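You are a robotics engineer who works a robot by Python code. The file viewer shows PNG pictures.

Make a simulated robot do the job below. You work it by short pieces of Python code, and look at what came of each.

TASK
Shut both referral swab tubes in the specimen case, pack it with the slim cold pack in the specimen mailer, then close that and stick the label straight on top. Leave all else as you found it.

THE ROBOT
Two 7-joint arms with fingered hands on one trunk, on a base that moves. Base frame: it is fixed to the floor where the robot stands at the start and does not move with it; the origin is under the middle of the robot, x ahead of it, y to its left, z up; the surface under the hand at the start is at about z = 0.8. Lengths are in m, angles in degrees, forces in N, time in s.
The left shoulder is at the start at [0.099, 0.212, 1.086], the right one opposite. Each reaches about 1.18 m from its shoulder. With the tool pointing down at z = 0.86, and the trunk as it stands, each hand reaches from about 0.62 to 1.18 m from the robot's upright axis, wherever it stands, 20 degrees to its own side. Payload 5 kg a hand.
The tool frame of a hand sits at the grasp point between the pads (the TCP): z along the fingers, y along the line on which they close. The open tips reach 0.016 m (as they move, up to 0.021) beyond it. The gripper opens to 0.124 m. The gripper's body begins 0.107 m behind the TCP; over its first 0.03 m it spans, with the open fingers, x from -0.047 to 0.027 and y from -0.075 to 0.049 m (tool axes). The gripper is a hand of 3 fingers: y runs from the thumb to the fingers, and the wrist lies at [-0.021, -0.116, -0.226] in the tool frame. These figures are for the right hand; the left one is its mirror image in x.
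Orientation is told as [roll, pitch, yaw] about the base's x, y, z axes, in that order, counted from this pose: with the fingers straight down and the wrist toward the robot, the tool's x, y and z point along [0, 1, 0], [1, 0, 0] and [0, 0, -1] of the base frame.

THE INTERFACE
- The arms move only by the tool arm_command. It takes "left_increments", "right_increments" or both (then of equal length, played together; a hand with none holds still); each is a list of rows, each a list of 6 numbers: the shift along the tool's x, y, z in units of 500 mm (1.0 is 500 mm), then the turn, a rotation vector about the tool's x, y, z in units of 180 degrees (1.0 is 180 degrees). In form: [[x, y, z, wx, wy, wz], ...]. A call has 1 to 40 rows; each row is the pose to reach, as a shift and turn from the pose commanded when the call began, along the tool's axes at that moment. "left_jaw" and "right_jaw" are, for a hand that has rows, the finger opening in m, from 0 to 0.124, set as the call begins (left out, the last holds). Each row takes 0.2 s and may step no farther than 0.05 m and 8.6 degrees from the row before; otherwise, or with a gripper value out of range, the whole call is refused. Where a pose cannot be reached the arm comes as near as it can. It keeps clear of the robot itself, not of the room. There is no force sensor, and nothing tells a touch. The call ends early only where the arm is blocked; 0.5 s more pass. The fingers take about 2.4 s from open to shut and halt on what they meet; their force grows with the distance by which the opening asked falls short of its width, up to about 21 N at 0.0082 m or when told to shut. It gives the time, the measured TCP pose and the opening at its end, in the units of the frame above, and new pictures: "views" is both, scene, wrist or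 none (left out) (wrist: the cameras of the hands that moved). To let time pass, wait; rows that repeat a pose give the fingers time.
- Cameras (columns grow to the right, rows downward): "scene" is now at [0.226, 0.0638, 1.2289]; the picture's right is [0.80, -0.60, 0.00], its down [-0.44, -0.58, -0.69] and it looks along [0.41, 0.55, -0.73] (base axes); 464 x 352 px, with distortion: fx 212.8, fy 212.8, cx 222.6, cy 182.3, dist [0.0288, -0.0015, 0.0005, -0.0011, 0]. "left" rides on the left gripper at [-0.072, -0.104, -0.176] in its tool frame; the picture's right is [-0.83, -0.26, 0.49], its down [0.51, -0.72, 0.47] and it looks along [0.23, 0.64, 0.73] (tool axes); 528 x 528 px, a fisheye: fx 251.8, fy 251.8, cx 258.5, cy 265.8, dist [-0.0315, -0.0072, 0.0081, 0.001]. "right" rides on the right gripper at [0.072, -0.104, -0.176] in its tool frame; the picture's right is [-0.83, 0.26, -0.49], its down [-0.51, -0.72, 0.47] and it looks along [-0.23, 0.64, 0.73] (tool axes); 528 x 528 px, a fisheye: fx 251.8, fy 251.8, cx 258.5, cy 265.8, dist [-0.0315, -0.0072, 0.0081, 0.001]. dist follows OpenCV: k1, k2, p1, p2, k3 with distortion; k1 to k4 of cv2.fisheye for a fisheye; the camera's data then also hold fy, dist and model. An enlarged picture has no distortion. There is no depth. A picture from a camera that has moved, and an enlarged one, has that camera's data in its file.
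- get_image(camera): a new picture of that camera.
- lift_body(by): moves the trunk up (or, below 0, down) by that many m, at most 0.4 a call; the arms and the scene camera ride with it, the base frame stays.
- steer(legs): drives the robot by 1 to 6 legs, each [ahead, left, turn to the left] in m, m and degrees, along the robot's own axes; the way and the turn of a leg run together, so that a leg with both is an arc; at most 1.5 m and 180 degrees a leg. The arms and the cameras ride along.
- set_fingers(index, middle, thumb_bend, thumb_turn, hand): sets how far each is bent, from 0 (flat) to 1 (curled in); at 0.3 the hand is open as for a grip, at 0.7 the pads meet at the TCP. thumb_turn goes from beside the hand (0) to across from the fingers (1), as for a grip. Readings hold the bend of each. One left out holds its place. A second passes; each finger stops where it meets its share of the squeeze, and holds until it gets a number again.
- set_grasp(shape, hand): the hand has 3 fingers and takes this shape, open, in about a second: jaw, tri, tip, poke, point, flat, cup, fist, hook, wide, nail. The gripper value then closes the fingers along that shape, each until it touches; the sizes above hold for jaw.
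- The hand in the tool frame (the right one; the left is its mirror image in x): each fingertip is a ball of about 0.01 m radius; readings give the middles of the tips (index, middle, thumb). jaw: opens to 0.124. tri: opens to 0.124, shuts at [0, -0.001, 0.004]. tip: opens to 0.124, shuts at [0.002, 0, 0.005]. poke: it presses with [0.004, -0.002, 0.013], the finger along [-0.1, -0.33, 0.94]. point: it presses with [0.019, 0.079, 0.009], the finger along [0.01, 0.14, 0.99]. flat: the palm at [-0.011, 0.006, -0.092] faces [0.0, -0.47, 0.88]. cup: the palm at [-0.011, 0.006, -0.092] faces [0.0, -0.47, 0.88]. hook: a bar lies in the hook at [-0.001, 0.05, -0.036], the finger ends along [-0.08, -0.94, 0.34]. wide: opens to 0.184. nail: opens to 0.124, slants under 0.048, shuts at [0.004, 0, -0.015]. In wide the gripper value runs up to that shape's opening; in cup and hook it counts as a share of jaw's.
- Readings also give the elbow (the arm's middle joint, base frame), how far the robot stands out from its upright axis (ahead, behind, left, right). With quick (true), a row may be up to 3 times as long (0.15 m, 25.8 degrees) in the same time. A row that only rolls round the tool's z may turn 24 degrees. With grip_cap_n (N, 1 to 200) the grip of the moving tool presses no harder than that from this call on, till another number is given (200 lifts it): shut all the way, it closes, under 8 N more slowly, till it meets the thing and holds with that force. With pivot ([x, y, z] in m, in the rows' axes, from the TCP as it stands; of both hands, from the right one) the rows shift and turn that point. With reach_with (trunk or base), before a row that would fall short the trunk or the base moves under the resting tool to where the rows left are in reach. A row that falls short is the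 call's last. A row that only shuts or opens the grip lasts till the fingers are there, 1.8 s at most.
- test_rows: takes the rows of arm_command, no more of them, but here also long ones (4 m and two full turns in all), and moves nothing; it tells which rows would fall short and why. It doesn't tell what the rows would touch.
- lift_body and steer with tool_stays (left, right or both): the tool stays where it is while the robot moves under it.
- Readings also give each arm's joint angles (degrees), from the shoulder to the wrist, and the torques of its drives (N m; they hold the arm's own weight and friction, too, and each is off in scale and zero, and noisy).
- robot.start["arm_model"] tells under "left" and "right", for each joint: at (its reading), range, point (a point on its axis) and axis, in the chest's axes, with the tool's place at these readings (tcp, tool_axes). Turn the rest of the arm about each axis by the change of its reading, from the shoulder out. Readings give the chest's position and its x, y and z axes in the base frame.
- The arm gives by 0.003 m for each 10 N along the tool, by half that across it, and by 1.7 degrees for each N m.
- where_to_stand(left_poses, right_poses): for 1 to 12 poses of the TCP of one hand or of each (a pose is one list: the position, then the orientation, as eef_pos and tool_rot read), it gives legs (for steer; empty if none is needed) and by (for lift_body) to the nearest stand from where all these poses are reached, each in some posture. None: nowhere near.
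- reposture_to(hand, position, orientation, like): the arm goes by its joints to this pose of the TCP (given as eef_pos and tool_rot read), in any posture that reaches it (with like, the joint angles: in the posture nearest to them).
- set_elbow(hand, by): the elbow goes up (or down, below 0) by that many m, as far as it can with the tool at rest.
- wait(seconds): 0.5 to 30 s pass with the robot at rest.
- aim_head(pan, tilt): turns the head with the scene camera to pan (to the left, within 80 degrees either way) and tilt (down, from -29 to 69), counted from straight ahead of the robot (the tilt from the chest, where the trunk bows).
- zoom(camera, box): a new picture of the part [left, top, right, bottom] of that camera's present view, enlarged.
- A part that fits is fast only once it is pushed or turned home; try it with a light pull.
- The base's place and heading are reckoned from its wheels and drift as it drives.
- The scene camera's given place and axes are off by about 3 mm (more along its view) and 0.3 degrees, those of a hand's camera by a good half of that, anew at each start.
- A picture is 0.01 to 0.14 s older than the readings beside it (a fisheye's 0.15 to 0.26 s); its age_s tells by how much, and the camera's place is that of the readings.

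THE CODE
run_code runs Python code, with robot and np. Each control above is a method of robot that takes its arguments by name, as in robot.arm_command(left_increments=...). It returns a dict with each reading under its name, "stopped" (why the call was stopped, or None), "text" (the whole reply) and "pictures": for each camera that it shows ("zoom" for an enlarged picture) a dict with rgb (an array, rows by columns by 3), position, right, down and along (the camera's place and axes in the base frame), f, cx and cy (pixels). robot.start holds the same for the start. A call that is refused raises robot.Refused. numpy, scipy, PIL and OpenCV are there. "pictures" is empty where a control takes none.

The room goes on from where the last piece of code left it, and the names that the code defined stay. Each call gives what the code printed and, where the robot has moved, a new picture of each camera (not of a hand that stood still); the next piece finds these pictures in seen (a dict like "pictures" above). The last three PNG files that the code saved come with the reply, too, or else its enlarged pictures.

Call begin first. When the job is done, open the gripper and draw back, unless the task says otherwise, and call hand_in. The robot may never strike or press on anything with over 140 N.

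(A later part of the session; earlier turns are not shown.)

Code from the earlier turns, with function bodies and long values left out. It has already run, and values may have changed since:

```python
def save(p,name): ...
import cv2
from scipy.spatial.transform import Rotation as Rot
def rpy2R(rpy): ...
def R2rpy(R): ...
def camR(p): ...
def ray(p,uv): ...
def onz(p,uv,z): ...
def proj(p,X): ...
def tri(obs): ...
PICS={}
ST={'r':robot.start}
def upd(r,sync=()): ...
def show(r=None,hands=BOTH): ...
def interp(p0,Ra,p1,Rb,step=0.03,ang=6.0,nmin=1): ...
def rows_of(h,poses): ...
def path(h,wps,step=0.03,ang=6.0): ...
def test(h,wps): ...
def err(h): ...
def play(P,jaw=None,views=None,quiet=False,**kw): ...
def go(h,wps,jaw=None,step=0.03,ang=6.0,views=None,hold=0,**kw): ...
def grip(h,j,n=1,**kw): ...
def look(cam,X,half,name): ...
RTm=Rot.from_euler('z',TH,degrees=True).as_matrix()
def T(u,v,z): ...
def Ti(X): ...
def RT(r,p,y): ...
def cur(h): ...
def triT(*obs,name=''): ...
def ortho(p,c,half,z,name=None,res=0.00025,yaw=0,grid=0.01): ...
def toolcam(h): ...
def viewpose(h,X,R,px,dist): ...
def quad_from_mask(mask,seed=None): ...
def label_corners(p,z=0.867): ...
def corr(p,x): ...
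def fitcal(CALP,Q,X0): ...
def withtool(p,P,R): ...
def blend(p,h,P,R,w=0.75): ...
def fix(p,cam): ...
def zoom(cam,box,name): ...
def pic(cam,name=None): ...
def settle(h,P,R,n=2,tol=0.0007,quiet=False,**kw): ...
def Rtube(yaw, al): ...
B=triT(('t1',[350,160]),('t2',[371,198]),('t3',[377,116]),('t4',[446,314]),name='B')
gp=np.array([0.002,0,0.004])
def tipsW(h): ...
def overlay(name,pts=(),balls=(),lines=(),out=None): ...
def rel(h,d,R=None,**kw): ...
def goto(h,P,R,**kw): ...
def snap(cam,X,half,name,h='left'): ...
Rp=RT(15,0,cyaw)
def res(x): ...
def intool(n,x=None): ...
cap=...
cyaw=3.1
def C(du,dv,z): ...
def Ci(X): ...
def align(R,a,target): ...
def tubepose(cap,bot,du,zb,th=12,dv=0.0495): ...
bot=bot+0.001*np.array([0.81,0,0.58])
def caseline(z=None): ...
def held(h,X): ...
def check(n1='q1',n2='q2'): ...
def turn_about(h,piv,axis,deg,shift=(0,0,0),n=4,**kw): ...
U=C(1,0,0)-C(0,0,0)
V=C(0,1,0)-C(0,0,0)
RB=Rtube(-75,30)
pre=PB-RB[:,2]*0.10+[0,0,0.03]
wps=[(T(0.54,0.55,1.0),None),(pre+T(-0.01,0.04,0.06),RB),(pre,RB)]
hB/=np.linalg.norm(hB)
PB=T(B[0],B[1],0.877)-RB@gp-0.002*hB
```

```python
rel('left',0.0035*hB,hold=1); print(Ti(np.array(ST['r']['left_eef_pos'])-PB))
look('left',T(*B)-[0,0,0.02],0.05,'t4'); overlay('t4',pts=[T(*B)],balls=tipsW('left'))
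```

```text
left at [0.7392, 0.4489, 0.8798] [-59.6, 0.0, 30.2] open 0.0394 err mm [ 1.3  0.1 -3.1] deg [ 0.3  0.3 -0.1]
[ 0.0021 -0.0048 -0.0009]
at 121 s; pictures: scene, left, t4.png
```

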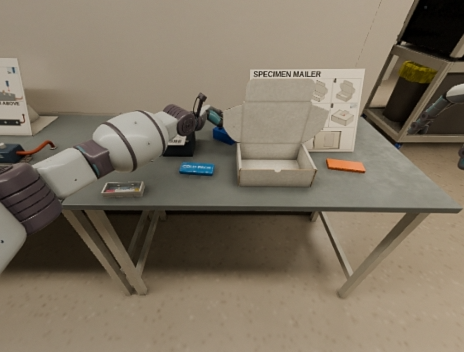

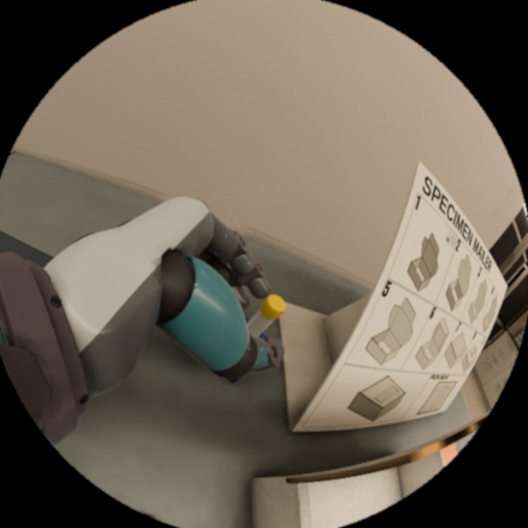

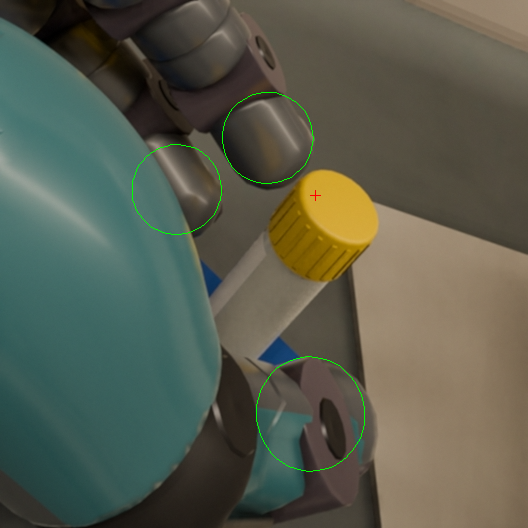

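```python
r=grip('left',0.0,3,grip_cap_n=10); print(r['left_fingertips'],r['left_bend'])
look('left',T(*B)-[0,0,0.02],0.05,'t4')
r=rel('left',[0,0,0.022],step=0.004); print(r['left_fingertips'],r['left_bend'])
look('left',T(*B),0.05,'t5')
```

```text
left at [0.7385, 0.4494, 0.8801] [-59.6, 0.0, 30.2] open 0.0124 err mm [ 0.6  0.6 -2.8] deg [ 0.3  0.3 -0.1]
[[-0.0095, 0.0149, 0.004], [0.0166, 0.0152, 0.0041], [-0.0005, -0.015, 0.0025]] [0.67, 0.67, 0.66, 1.0]
left at [0.7381, 0.4485, 0.9028] [-59.6, -0.1, 30.2] open 0.0117 err mm [ 0.2 -0.3 -2.1] deg [ 0.3  0.2 -0.1]
[[-0.0087, 0.0152, 0.0052], [0.0166, 0.0152, 0.0041], [-0.0005, -0.015, 0.0025]] [0.67, 0.67, 0.67, 1.0]
at 125 s; pictures: scene, left, t4.png, t5.png
```

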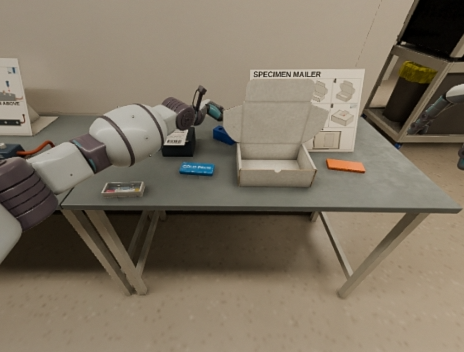

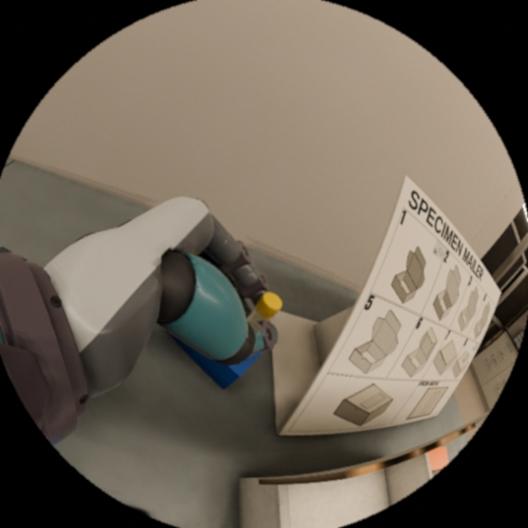

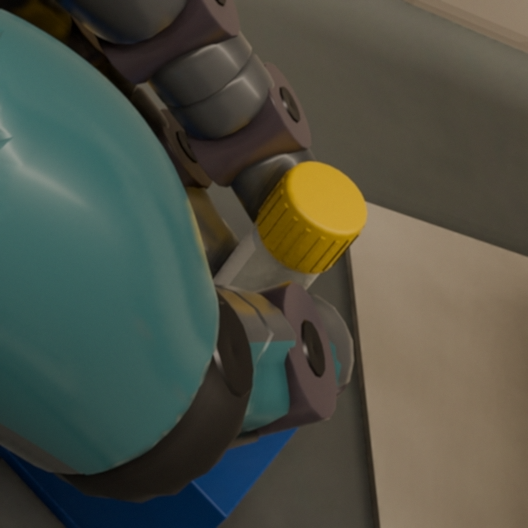

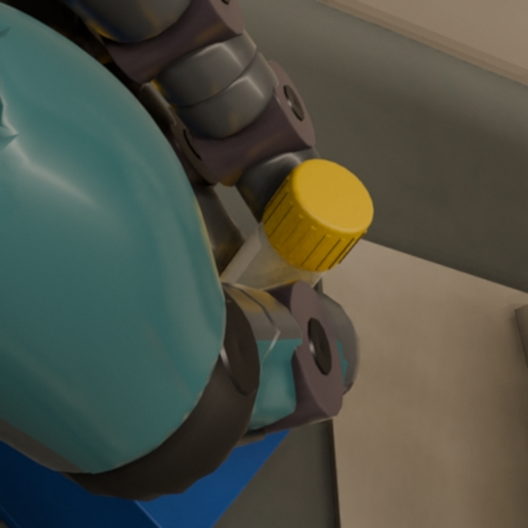

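```python
r=rel('left',[0,0,0.03],step=0.004,quiet=True); r=rel('left',[0,0,0.035],step=0.007); print(r['left_fingertips'])
wps=[(T(0.81,0.34,1.01),None),(T(0.79,0.38,1.03),None),(T(0.56,0.55,1.0),Rp),(T(0.52,0.55,0.93),RT(15,0,45))]
go('left',wps,step=0.025,ang=5,hold=1); print(ST['r']['left_fingertips'])
snap('scene',T(0.50,0.57,0.91),0.08,'tb0')
go('left',[(T(0.52,0.55,0.93),RT(15,0,-20))],hold=1)
snap('scene',T(0.53,0.57,0.91),0.08,'tb1')
go('left',[(T(0.52,0.55,0.93),RT(20,0,cyaw))],hold=1)
snap('scene',T(0.52,0.57,0.91),0.08,'tb2')
```

```text
left at [0.7383, 0.45, 0.9669] [-59.6, -0.1, 30.2] open 0.0117 err mm [ 0.4  1.2 -3. ] deg [ 0.3  0.2 -0.1]
[[-0.0087, 0.0152, 0.0052], [0.0163, 0.0148, 0.0053], [-0.0005, -0.015, 0.0025]]
left at [0.3546, 0.6709, 0.9287] [15.0, 0.0, 60.3] open 0.0098 err mm [ 0.5  1.9 -1.3] deg [ 0.   0.  -0.2]
[[-0.0083, 0.0139, 0.0055], [0.0145, 0.0148, 0.0038], [0.0001, -0.0151, 0.0039]]
left at [0.3544, 0.669, 0.9287] [15.4, 0.2, -4.7] open 0.011 err mm [ 0.3  0.  -1.3] deg [ 0.4  0.2 -0.2]
left at [0.3545, 0.6723, 0.9284] [20.1, -0.1, 18.6] open 0.011 err mm [ 0.4  3.3 -1.6] deg [ 0.1 -0.1  0. ]
at 139 s; pictures: scene, left, tb0.png, tb1.png, tb2.png
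```

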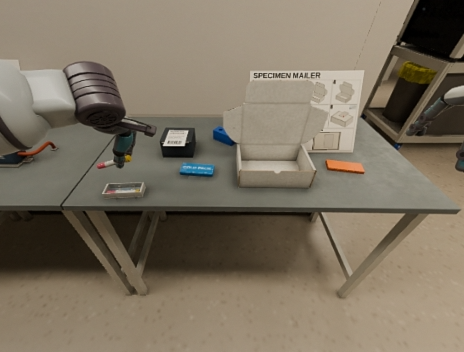

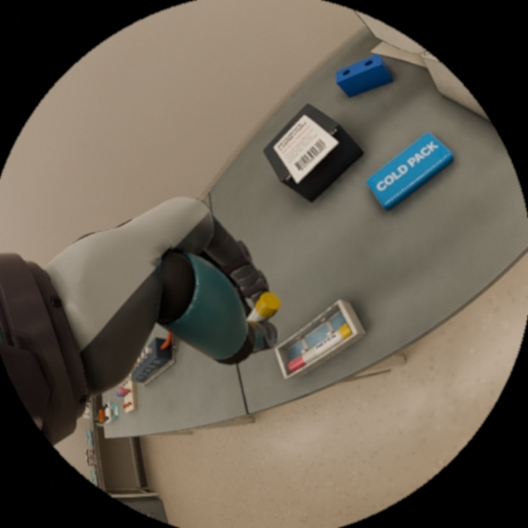

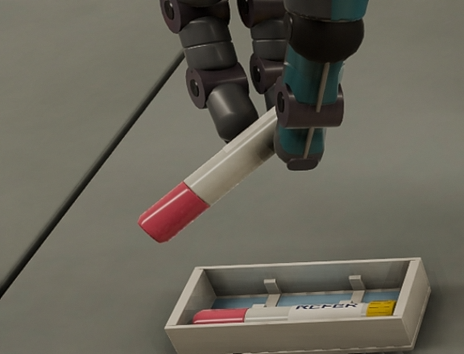

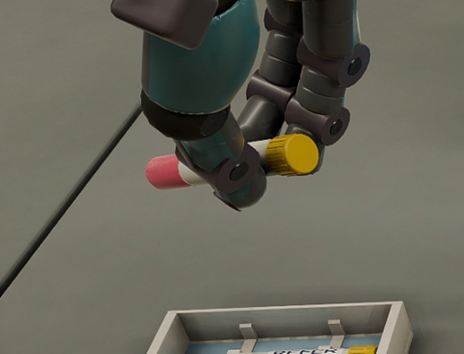

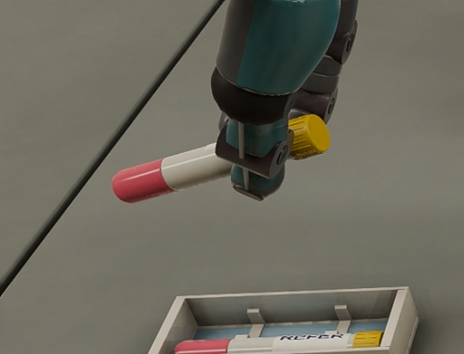

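```python
snap('left',held('left',cap),0.04,'tb3')
capA,botA=cap,bot
cap,e=tri([(intool('tb1'),[302,154]),(intool('tb2'),[319,133])]); print('cap',cap,e)
bot,e=tri([(intool('tb0'),[148,231]),(intool('tb1'),[157,172]),(intool('tb2'),[119,187])]); print('bot',bot,e,np.linalg.norm(bot-cap),(bot-cap)/np.linalg.norm(bot-cap))
yy=np.asarray(PICS['tb3']['rgb']).astype(int)
overlay('tb3',pts=held('left',[cap]))
bot=bot+0.001*np.array([0.83,0,0.55])
P,R=tubepose(cap,bot,0.0104,0.818,th=20,dv=0.047); print(R2rpy(RTm.T@R),'tips',Ci(P+np.array(ST['r']['left_fingertips'])@R.T),'cap',Ci(P+R@cap))
goto('left',P+[0,0,0.02],R,step=0.012,quiet=True); print(Ci(held('left',[cap,bot])))
check()
```

```text
cap [-0.0218 -0.0019 -0.0151] [0.0005, 0.0005]
bot [0.0617 0.0006 0.0447] [0.0011, 0.0004, 0.0013] 0.10273144700072738 [0.8131 0.0242 0.5816]
[15.561   0.5198  4.3724] tips [[ 0.0256 -0.0316  0.8372]
 [ 0.0261 -0.0101  0.8449]
 [-0.0043 -0.0252  0.8422]] cap [ 0.0104 -0.0505  0.8535]
[[ 0.0098 -0.0522  0.8745]
 [ 0.0102  0.0453  0.839 ]]
at 141 s; pictures: scene, left, tb3.png, q1.png, q2.png
```

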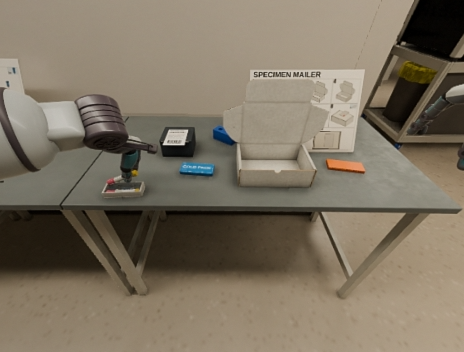

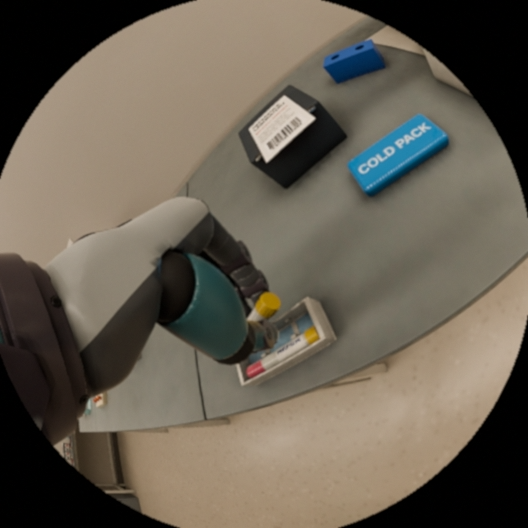

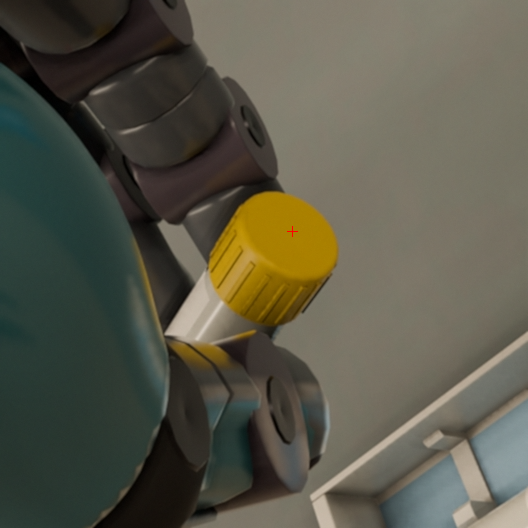

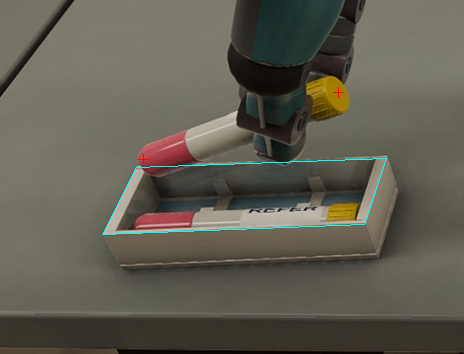

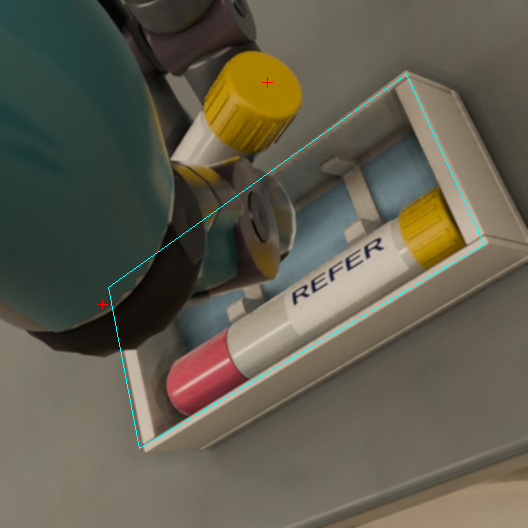

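```python
rel('left',np.array([0,0,-0.021])+0.001*V+0.0008*U,step=0.004,hold=1); print(Ci(held('left',[cap,bot])),Ci(tipsW('left')))
check()
```

```text
left at [0.3613, 0.6717, 0.8434] [15.6, 0.6, 19.6] open 0.011 err mm [ 0.3  0.6 -2. ] deg [ 0.1  0.  -0.3]
[[ 0.0101 -0.052   0.8521]
 [ 0.0105  0.0455  0.8166]] [[ 0.0254 -0.0332  0.8357]
 [ 0.026  -0.0117  0.8435]
 [-0.0045 -0.0267  0.8408]]
at 143 s; pictures: scene, left, q1.png, q2.png
```

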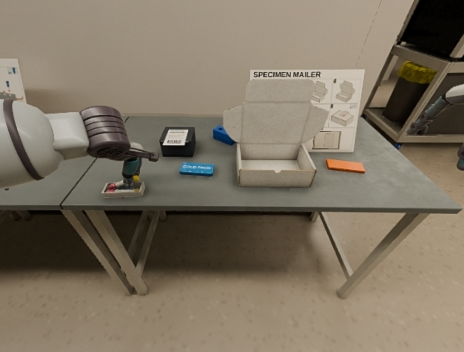

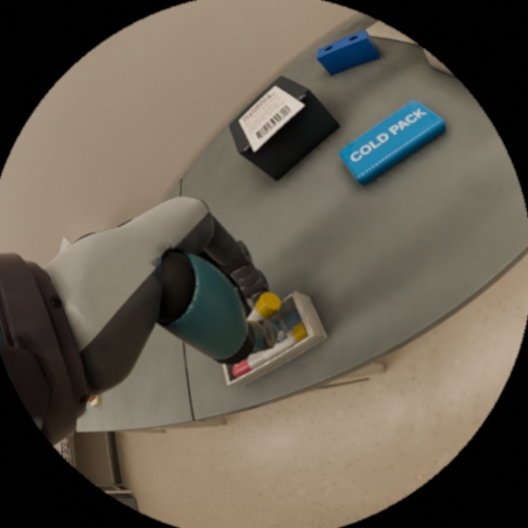

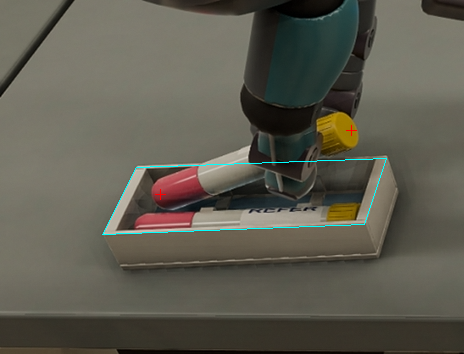

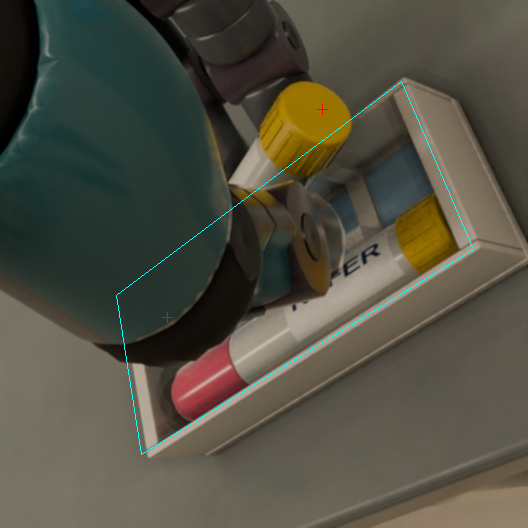

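```python
r=rel('left',0.003*V,hold=1); print(Ci(held('left',[cap,bot])))
r=grip('left',0.030,3)
look('scene',C(0,0,0.835),0.08,'q0')
rel('left',[0,0,0.06],step=0.01)
go('left',[(T(0.48,0.63,0.93),RT(0,0,0))],jaw=0.1,hold=1)
look('scene',C(0,0,0.82),0.08,'q1'); look('left',C(0,0,0.82),0.07,'q2')
```

```text
left at [0.3607, 0.6746, 0.8453] [15.6, 0.6, 19.6] open 0.011 err mm [ 0.6  0.7 -0.1] deg [ 0.1  0.  -0.3]
[[ 0.0105 -0.0491  0.854 ]
 [ 0.0109  0.0484  0.8185]]
left at [0.3607, 0.6745, 0.8453] [15.6, 0.6, 19.6] open 0.0293 err mm [ 0.6  0.6 -0.1] deg [ 0.1  0.  -0.3]
left at [0.3626, 0.6748, 0.9039] [15.6, 0.6, 19.6] open 0.0293 err mm [ 2.5  0.9 -1.5] deg [ 0.1  0.  -0.3]
left at [0.2961, 0.736, 0.9297] [0.4, -0.2, 15.4] open 0.0995 err mm [ 1.9  0.6 -0.3] deg [ 0.4 -0.1 -0.1]
at 148 s; pictures: scene, left, q0.png, q1.png, q2.png
```

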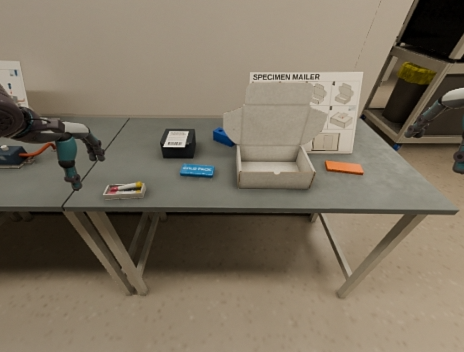

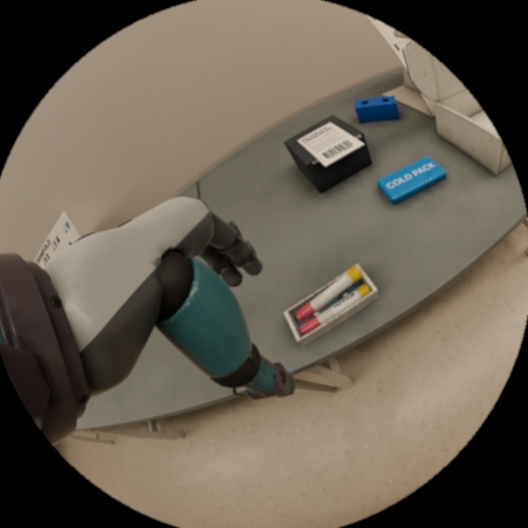

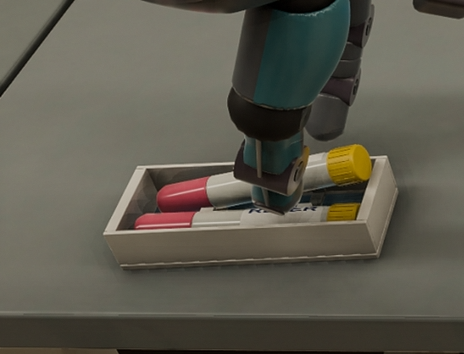

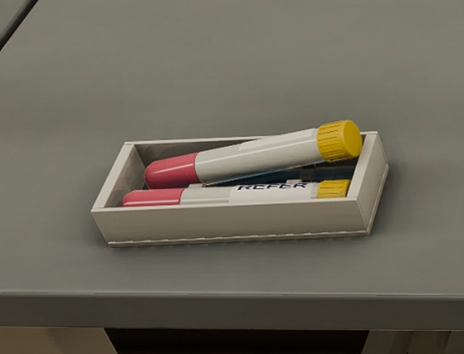

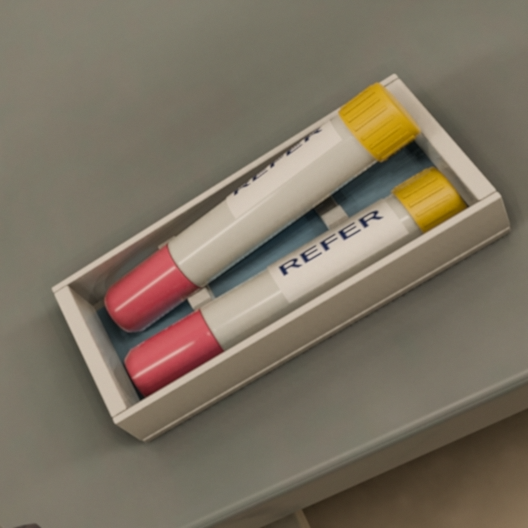

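```python
X,e=tri([(PICS['q1'],[351,138]),(PICS['q2'],[399,109])]); capW=Ci(X); print('cap face',capW,e)
r=upd(robot.set_grasp(shape='poke',hand='left')); print(r['left_fingertips'])
tp=np.array(r['left_fingertips'][0]); R=RT(0,0,cyaw)
P=C(capW[0],-0.078,0.8375)-R@tp
go('left',[(P+[0,0,0.05],R)],quiet=True); goto('left',P,R,step=0.01,hold=1); print(Ci(tipsW('left')))
look('scene',C(0,-0.03,0.835),0.07,'q1'); look('left',C(0,-0.04,0.83),0.05,'q2')
```

```text
cap face [ 0.0073 -0.0513  0.8338] [0.0008, 0.0008]
[[-0.0043, 0.0051, 0.005], [0.0132, -0.0046, -0.0496], [-0.0177, 0.0, -0.0429]]
left at [0.3676, 0.6236, 0.8388] [0.1, -0.3, 18.5] open 0.0001 err mm [ 0.1  0.5 -2.2] deg [ 0.2 -0.  -0.2]
[[ 0.0033 -0.0794  0.8348]
 [-0.0024 -0.0632  0.8964]
 [-0.0019 -0.0829  0.8893]]
at 154 s; pictures: scene, left, q1.png, q2.png
```

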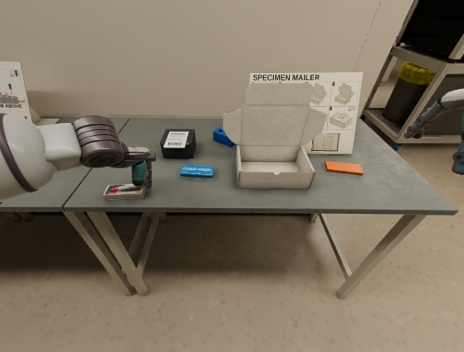

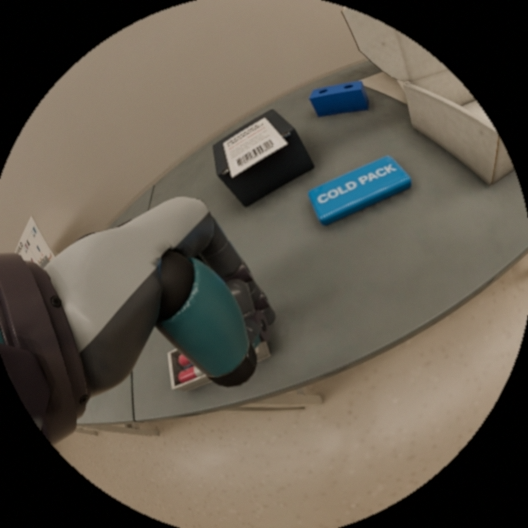

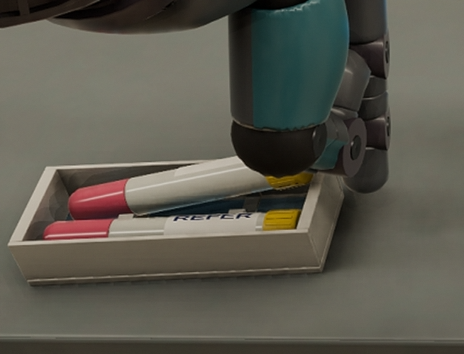

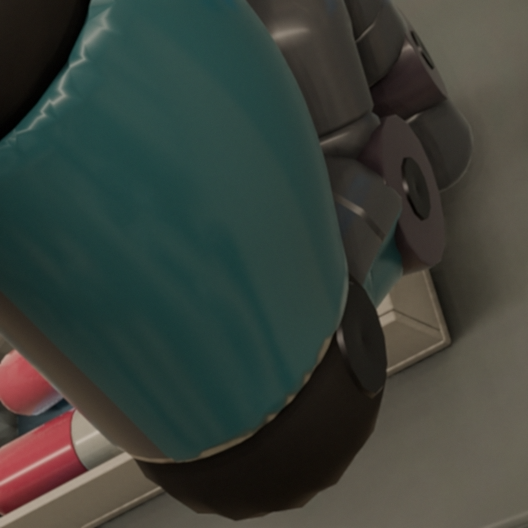

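```python
rel('left',0.004*U+[0,0,0.0035]); print(Ci(tipsW('left'))[0])
rel('left',0.022*V,step=0.002,hold=1); print(Ci(tipsW('left'))[0])
look('scene',C(0,-0.01,0.83),0.07,'q1')
```

```text
left at [0.373, 0.6244, 0.8428] [0.1, -0.2, 18.5] open 0.0001 err mm [ 1.7  0.  -1.7] deg [ 0.2  0.1 -0.2]
[ 0.0086 -0.0804  0.8388]
left at [0.3651, 0.6468, 0.8439] [0.1, -0.3, 18.5] open 0.0001 err mm [ 0.8  1.6 -0.6] deg [ 0.2 -0.  -0.2]
[ 0.0083 -0.0566  0.8399]
at 157 s; pictures: scene, left, q1.png
```

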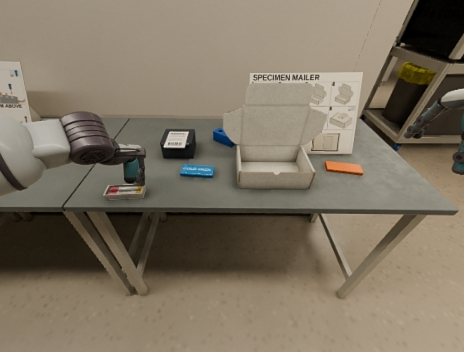

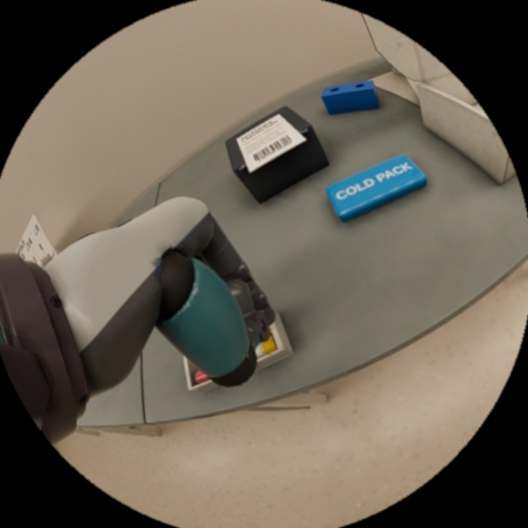

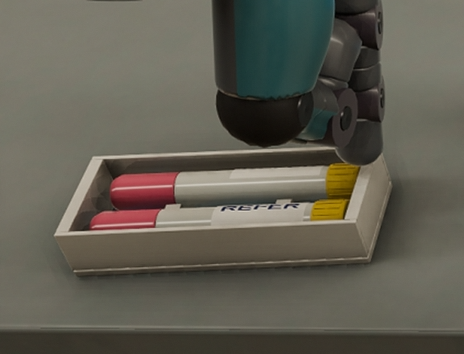

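```python
rel('left',[0,0,0.07],step=0.015,quiet=True)
upd(robot.set_grasp(shape='jaw',hand='left'))
go('left',[(T(0.48,0.63,0.92),RT(0,0,0))],jaw=0.1,hold=1)
look('left',C(0,0,0.82),0.07,'q2')
LD=T(0.653,-0.182,0.812)
go('right',[(T(0.56,-0.26,0.93),RT(0,0,0))],hold=1)
look('right',LD,0.075,'d1'); look('scene',LD,0.075,'d0')
```

```text
left at [0.2943, 0.7344, 0.9209] [0.4, -0.1, 15.6] open 0.0986 err mm [ 0.1 -1.   0.9] deg [0.4 0.  0.1]
right at [0.607, -0.0993, 0.9301] [0.0, 0.1, 15.6] open 0.1239 err mm [-2.1  1.6  0.1] deg [-0.   0.1  0.1]
at 163 s; pictures: scene, right, left, q2.png, d1.png, d0.png
```

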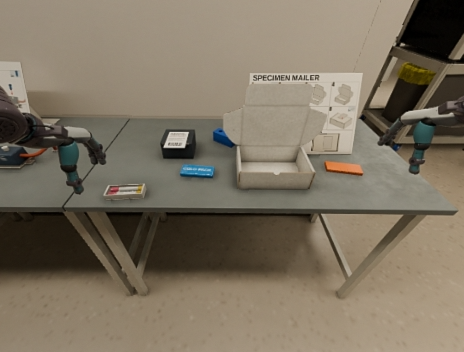

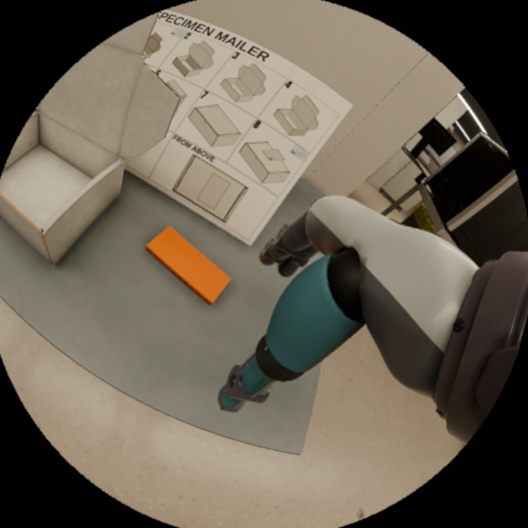

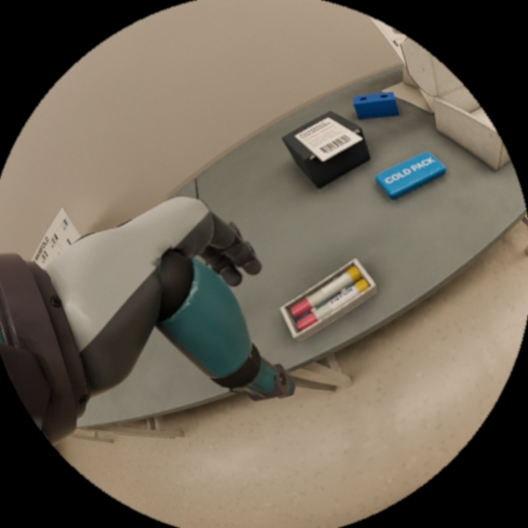

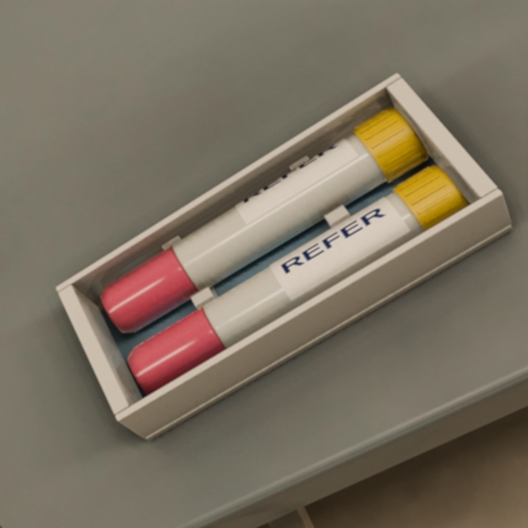

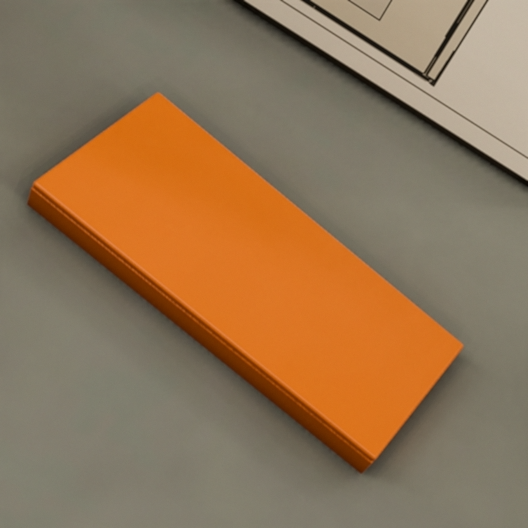

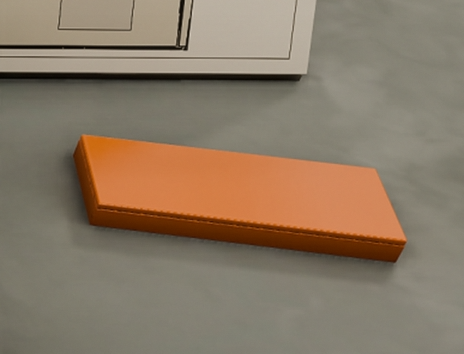

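```python
R=RT(0,0,-30); go('right',[(viewpose('right',LD,R,(185,290),0.29),R)],hold=1); print(cur('right'))
look('right',LD,0.075,'d2')
R=RT(0,-25,25); P=viewpose('right',LD,R,(180,270),0.29); print(Ti(P)); go('right',[(P,R)],jaw=0.07,hold=1)
look('right',LD,0.075,'d3')
```

```text
right at [0.6323, -0.0544, 0.8926] [0.3, 0.1, -14.6] open 0.1239 err mm [ 1.2  0.1 -0.4] deg [ 0.3  0.  -0.1]
(array([ 0.5936, -0.2212,  0.893 ]), array([  0.,   0., -30.]))
[ 0.6207 -0.2853  0.8583]
right at [0.6749, -0.1085, 0.8598] [0.0, -25.0, 40.6] open 0.0695 err mm [0.5 0.6 1.5] deg [0.  0.  0.1]
at 167 s; pictures: scene, right, d2.png, d3.png
```

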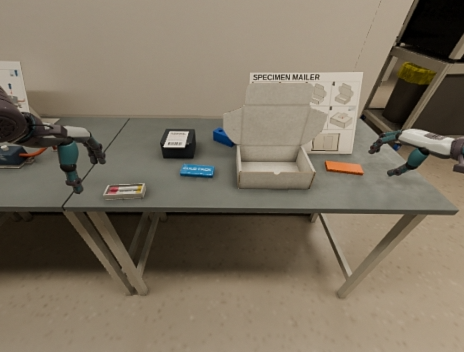

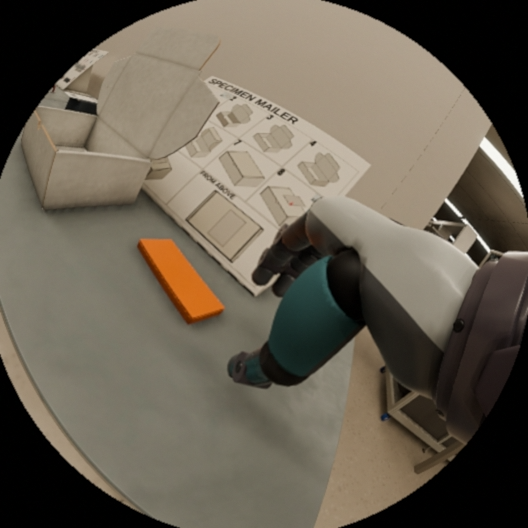

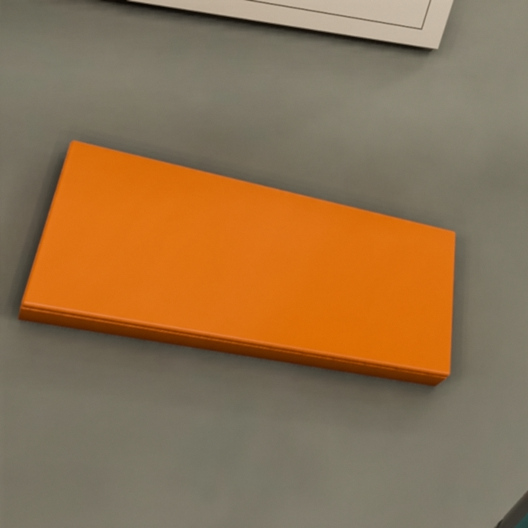

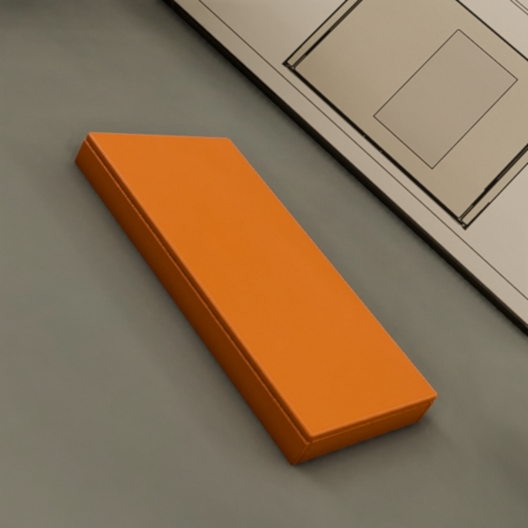

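```python
L1=triT(('d1',[159.5,92]),('d2',[72,140]),('d3',[229,137]),name='back left')
L2=triT(('d1',[463.5,347]),('d2',[455.5,232]),('d3',[438,396]),name='back right')
L3=triT(('d1',[374,460]),('d2',[450,375]),('d3',[309,438.5]),name='front right')
L4=triT(('d1',[33,184]),('d2',[23,303]),('d3',[88,132]),name='front left')
triT(('d1',[362,473]),('d2',[434,386]),('d3',[294,465]),name='front right bot')
triT(('d1',[28,204]),('d2',[19,319]),('d3',[75,161]),name='front left bot')
print(np.linalg.norm(L1-L2),np.linalg.norm(L3-L4),np.linalg.norm(L1-L4),np.linalg.norm(L2-L3))
LC=(L1+L2+L3+L4)/4; d=L1+L4-L2-L3; lyaw=np.degrees(np.arctan2(-d[0],d[1])); print(LC,lyaw)
print(Ti(onz(PICS['d0'],[[81,134],[375,168],[406,241],[98,204]],LC[2])))
go('right',[(T(0.60,-0.25,0.95),RT(0,0,0))],hold=1)
look('right',T(0.78,-0.12,0.85),0.09,'pa')
```

```text
back left [ 0.6878 -0.1298  0.8116] [0.0008, 0.0001, 0.0008]
back right [ 0.6631 -0.2481  0.8113] [0.0009, 0.0003, 0.0007]
front right [ 0.6136 -0.2377  0.811 ] [0.001, 0.0006, 0.0004]
front left [ 0.6381 -0.1195  0.8115] [0.0013, 0.0004, 0.0008]
front right bot [ 0.614  -0.2378  0.8   ] [0.0009, 0.0003, 0.0011]
front left bot [ 0.6382 -0.1194  0.8002] [0.0011, 0.0003, 0.0009]
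0.12085360506589385 0.12067844441372962 0.05074513024080246 0.05052840439256485
[ 0.6506 -0.1838  0.8114] -11.743118668580182
[[ 0.6842 -0.1304  0.8114]
 [ 0.6595 -0.2486  0.8114]
 [ 0.6101 -0.2378  0.8114]
 [ 0.6346 -0.1198  0.8114]]
right at [0.6456, -0.0796, 0.949] [0.1, -0.2, 15.6] open 0.0696 err mm [ 0.6  1.  -1. ] deg [ 0.1 -0.2  0.1]
at 169 s; pictures: scene, right, pa.png
```

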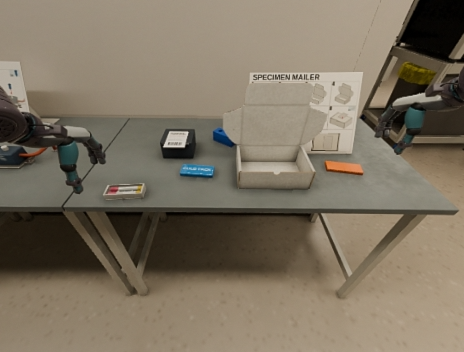

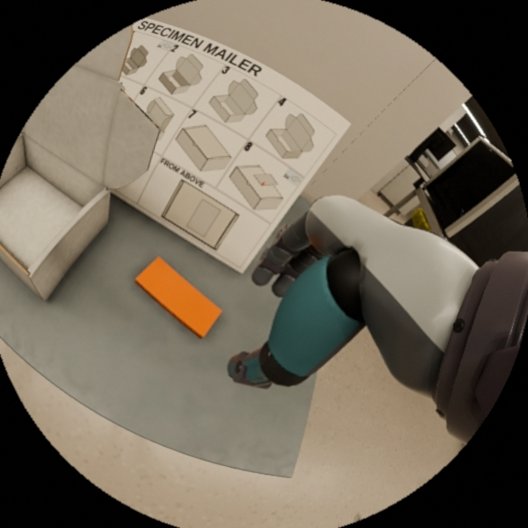

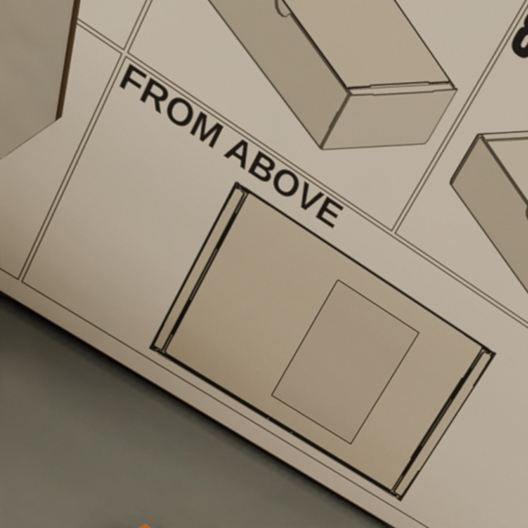

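```python
Hh=cv2.getPerspectiveTransform(np.float32([[237,183],[494,354],[400,499],[151,348]]),np.float32([[0.079,0.1195],[0.079,-0.1195],[-0.079,-0.1195],[-0.079,0.1195]]))
lp=cv2.perspectiveTransform(np.float32([[[337,280],[419,332],[351,443],[272,395]]]),Hh)[0]; print('label on poster',lp,lp.mean(0))
RL=RT(0,0,lyaw); PL=T(LC[0],LC[1],0.818)-RL@np.array([-0.002,0,0])
print(test('right',[(PL+[0,0,0.06],RL),(PL,RL),(PL+[0,0,0.12],RL),(T(0.44,-0.1,0.95),RT(0,0,0)),(T(0.44,0.4,0.95),RT(0,0,3)),(T(0.515,0.577,0.90),RT(0,0,3)),(T(0.515,0.577,0.826),RT(0,0,3))]))
go('right',[(PL+[0,0,0.06],RL)],jaw=0.072,quiet=True); goto('right',PL+[0,0,0.015],RL,step=0.01,hold=1); print(Ti(tipsW('right')))
def lidline(c,yaw,z): 
    Rz=Rot.from_euler('z',yaw,degrees=True).as_matrix(); return [np.array([T(*(np.array([c[0],c[1],z])+Rz@[a*0.0253,b*0.0604,0])) for a,b in [(1,1),(1,-1),(-1,-1),(-1,1),(1,1)]])]
look('right',T(*LC),0.07,'q2'); overlay('q2',balls=tipsW('right'),lines=lidline(LC,lyaw,LC[2]))
look('scene',T(*LC),0.07,'q1'); overlay('q1',balls=tipsW('right'),lines=lidline(LC,lyaw,LC[2]))
```

```text
label on poster [[ 0.0578  0.019 ]
 [ 0.0591 -0.0578]
 [-0.0578 -0.0581]
 [-0.0582  0.0182]] [ 0.0002 -0.0197]
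right hand would fall short: row 15, 16 (row 15: the arm would meet the other arm; short by 0.056 m and 0.0 degrees; another posture of the arm reaches the last pose; with reach_with the robot looks for a place from which the rows are in reach)
right fingertips at the last pose, as now bent (base frame): [[0.382, 0.717, 0.821], [0.389, 0.695, 0.821], [0.298, 0.68, 0.822]]
right at [0.6763, -0.0005, 0.8367] [-0.1, 0.1, 3.6] open 0.0718 err mm [ 1.6 -0.1  2.7] deg [-0.2  0.3  0.2]
[[ 0.6978 -0.1828  0.8316]
 [ 0.6938 -0.2053  0.8318]
 [ 0.6068 -0.1723  0.8323]]
at 172 s; pictures: scene, right, q2.png, q1.png
```

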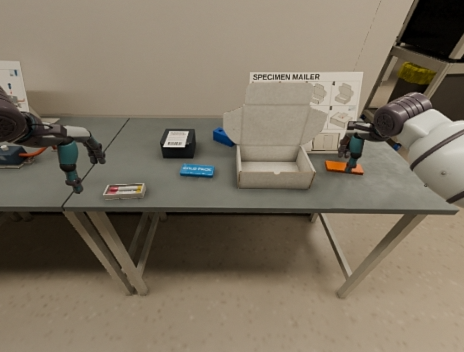

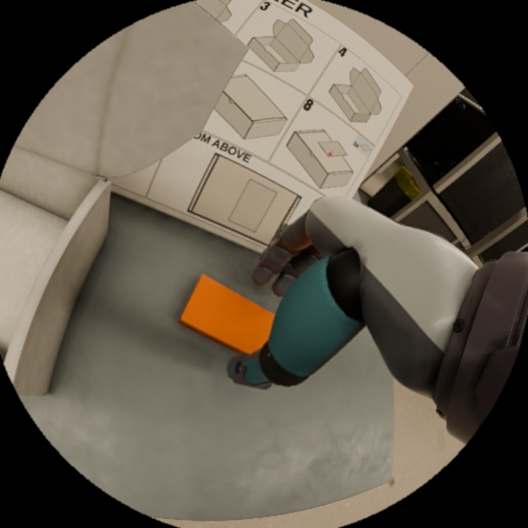

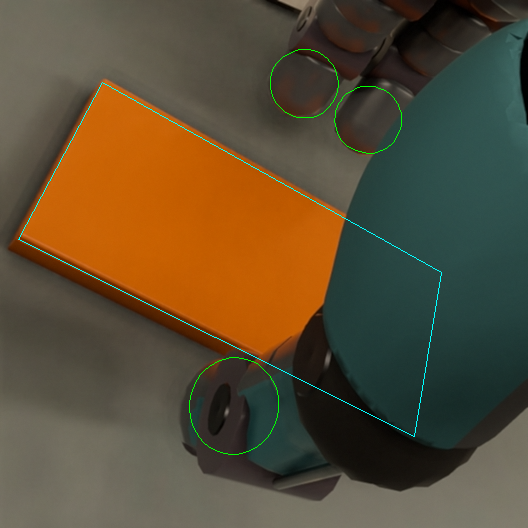

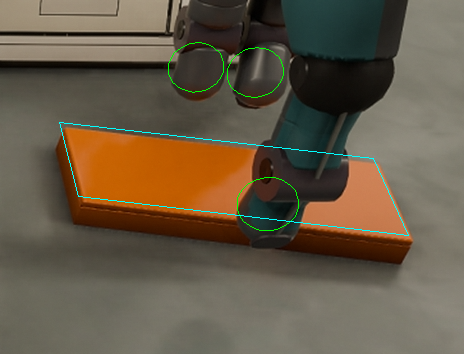

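```python
go('left',[(T(0.40,0.85,1.0),RT(0,0,0))],quiet=True)
PL=T(LC[0],LC[1],0.816)-RL@np.array([-0.002,0,0])
goto('right',PL,RL,step=0.004,hold=1); print(Ti(tipsW('right')))
r=grip('right',0.0,3,grip_cap_n=12); print(r['right_fingertips'])
look('right',T(*LC),0.07,'q2'); overlay('q2',balls=tipsW('right'),lines=lidline(LC,lyaw,LC[2]))
look('scene',T(*LC),0.07,'q1')
```

```text
right at [0.674, 0.0006, 0.8166] [0.0, -0.2, 3.5] open 0.0716 err mm [-0.2  1.9  2.7] deg [-0.2 -0.1 -0.2]
[[ 0.6959 -0.1812  0.8118]
 [ 0.6919 -0.2037  0.812 ]
 [ 0.605  -0.1706  0.8119]]
right at [0.6741, 0.0009, 0.8169] [0.1, -0.2, 3.5] open 0.0537 err mm [-0.1  2.2  3. ] deg [-0.1 -0.1 -0.2]
[[0.0075, 0.0375, 0.0045], [-0.0151, 0.0317, 0.0047], [-0.0007, -0.0393, 0.0043]]
at 177 s; pictures: scene, right, left, q2.png, q1.png
```

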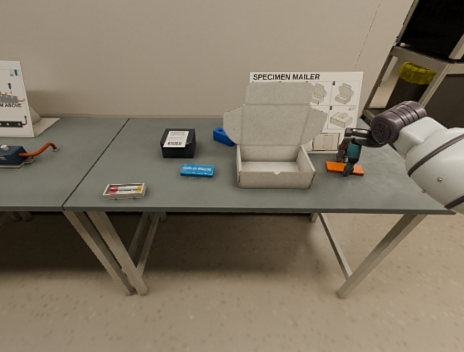

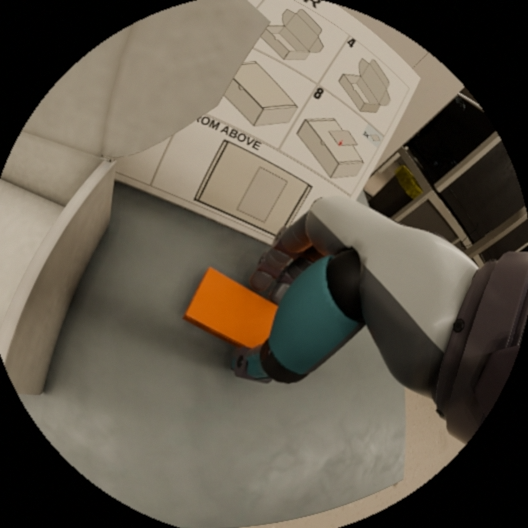

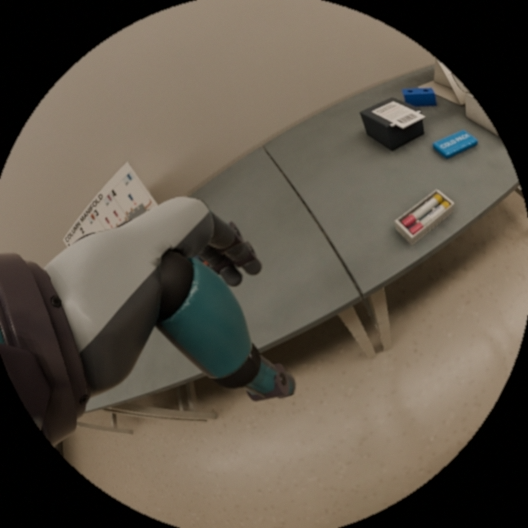

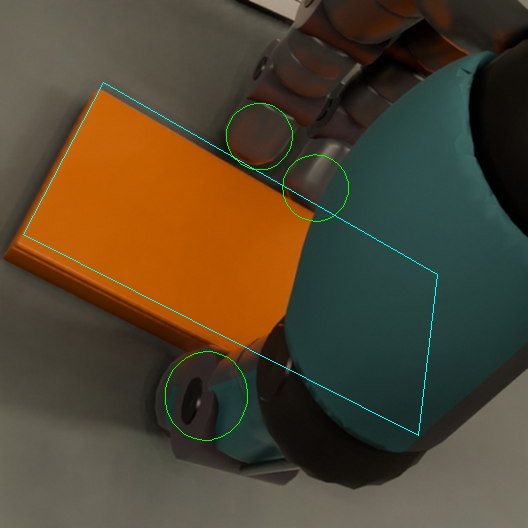

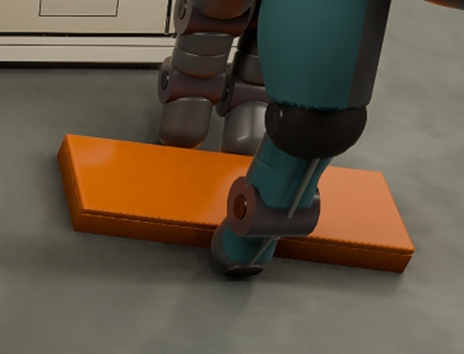

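```python
rel('right',[0,0,0.004],step=0.002,hold=2); print(ST['r']['right_fingertips'],ST['r']['right_bend'])
r=grip('right',0.0,3,grip_cap_n=15); print(r['right_fingertips'],r['right_bend'])
look('right',T(*LC),0.07,'q2'); overlay('q2',balls=tipsW('right'),lines=lidline(LC,lyaw,LC[2]))
look('scene',T(*LC),0.07,'q1')
```

```text
right at [0.674, 0.0002, 0.8166] [-0.1, 0.1, 3.5] open 0.0421 err mm [-0.2  1.5 -1.3] deg [-0.3  0.2 -0.2]
[[0.0092, 0.0273, 0.0048], [-0.0157, 0.0291, 0.005], [-0.001, -0.0381, 0.0043]] [0.58, 0.58, 0.55, 1.0]
right at [0.674, 0.0002, 0.8169] [-0.1, 0.1, 3.5] open 0.0421 err mm [-0.2  1.5 -1. ] deg [-0.3  0.2 -0.2]
[[0.0092, 0.0273, 0.0048], [-0.0161, 0.0293, 0.0045], [-0.001, -0.0381, 0.0043]] [0.58, 0.58, 0.55, 1.0]
at 179 s; pictures: scene, right, q2.png, q1.png
```

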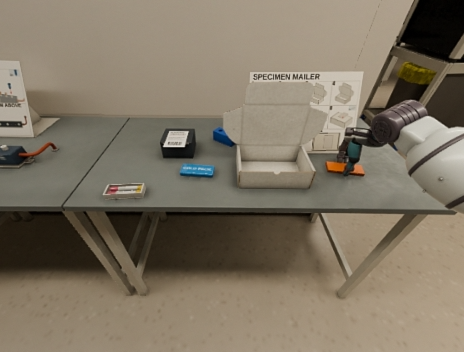

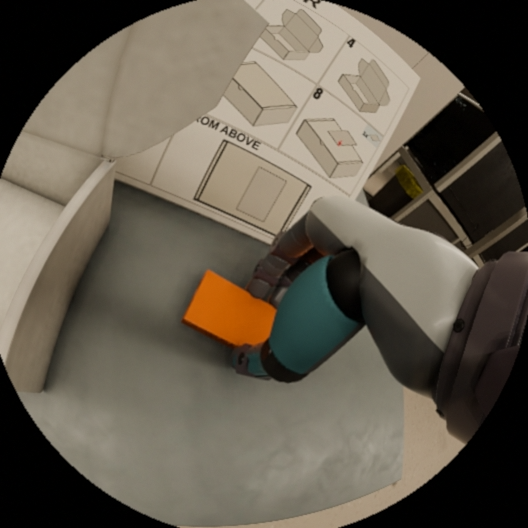

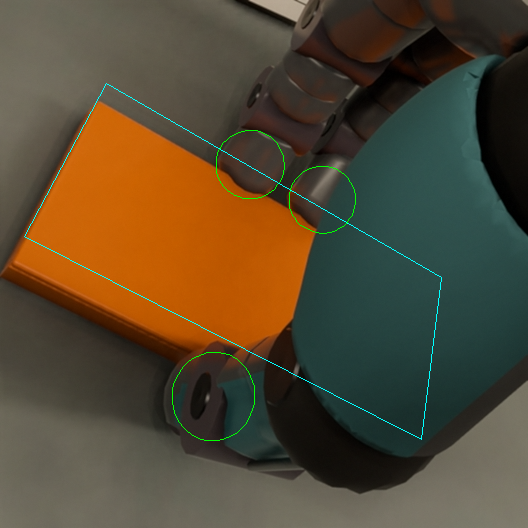

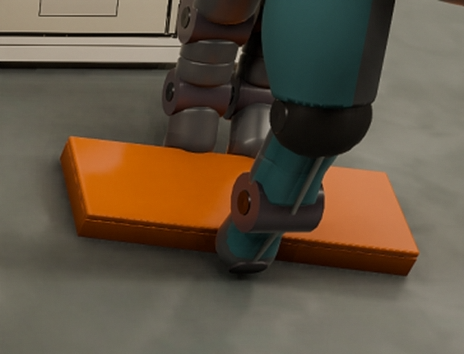

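```python
r=rel('right',[0,0,0.018],step=0.003,hold=2); print(r['right_fingertips'],r['right_bend'])
look('right',T(*LC),0.07,'q2')
look('scene',T(*LC)+[0,0,0.01],0.07,'q1')
```

```text
right at [0.6738, -0.0005, 0.8354] [-0.1, 0.0, 3.5] open 0.042 err mm [-0.4  0.8 -0.5] deg [-0.3  0.1 -0.2]
[[0.0084, 0.028, 0.0048], [-0.0158, 0.0291, 0.0043], [-0.001, -0.0381, 0.0043]] [0.58, 0.58, 0.55, 1.0]
at 181 s; pictures: scene, right, q2.png, q1.png
```

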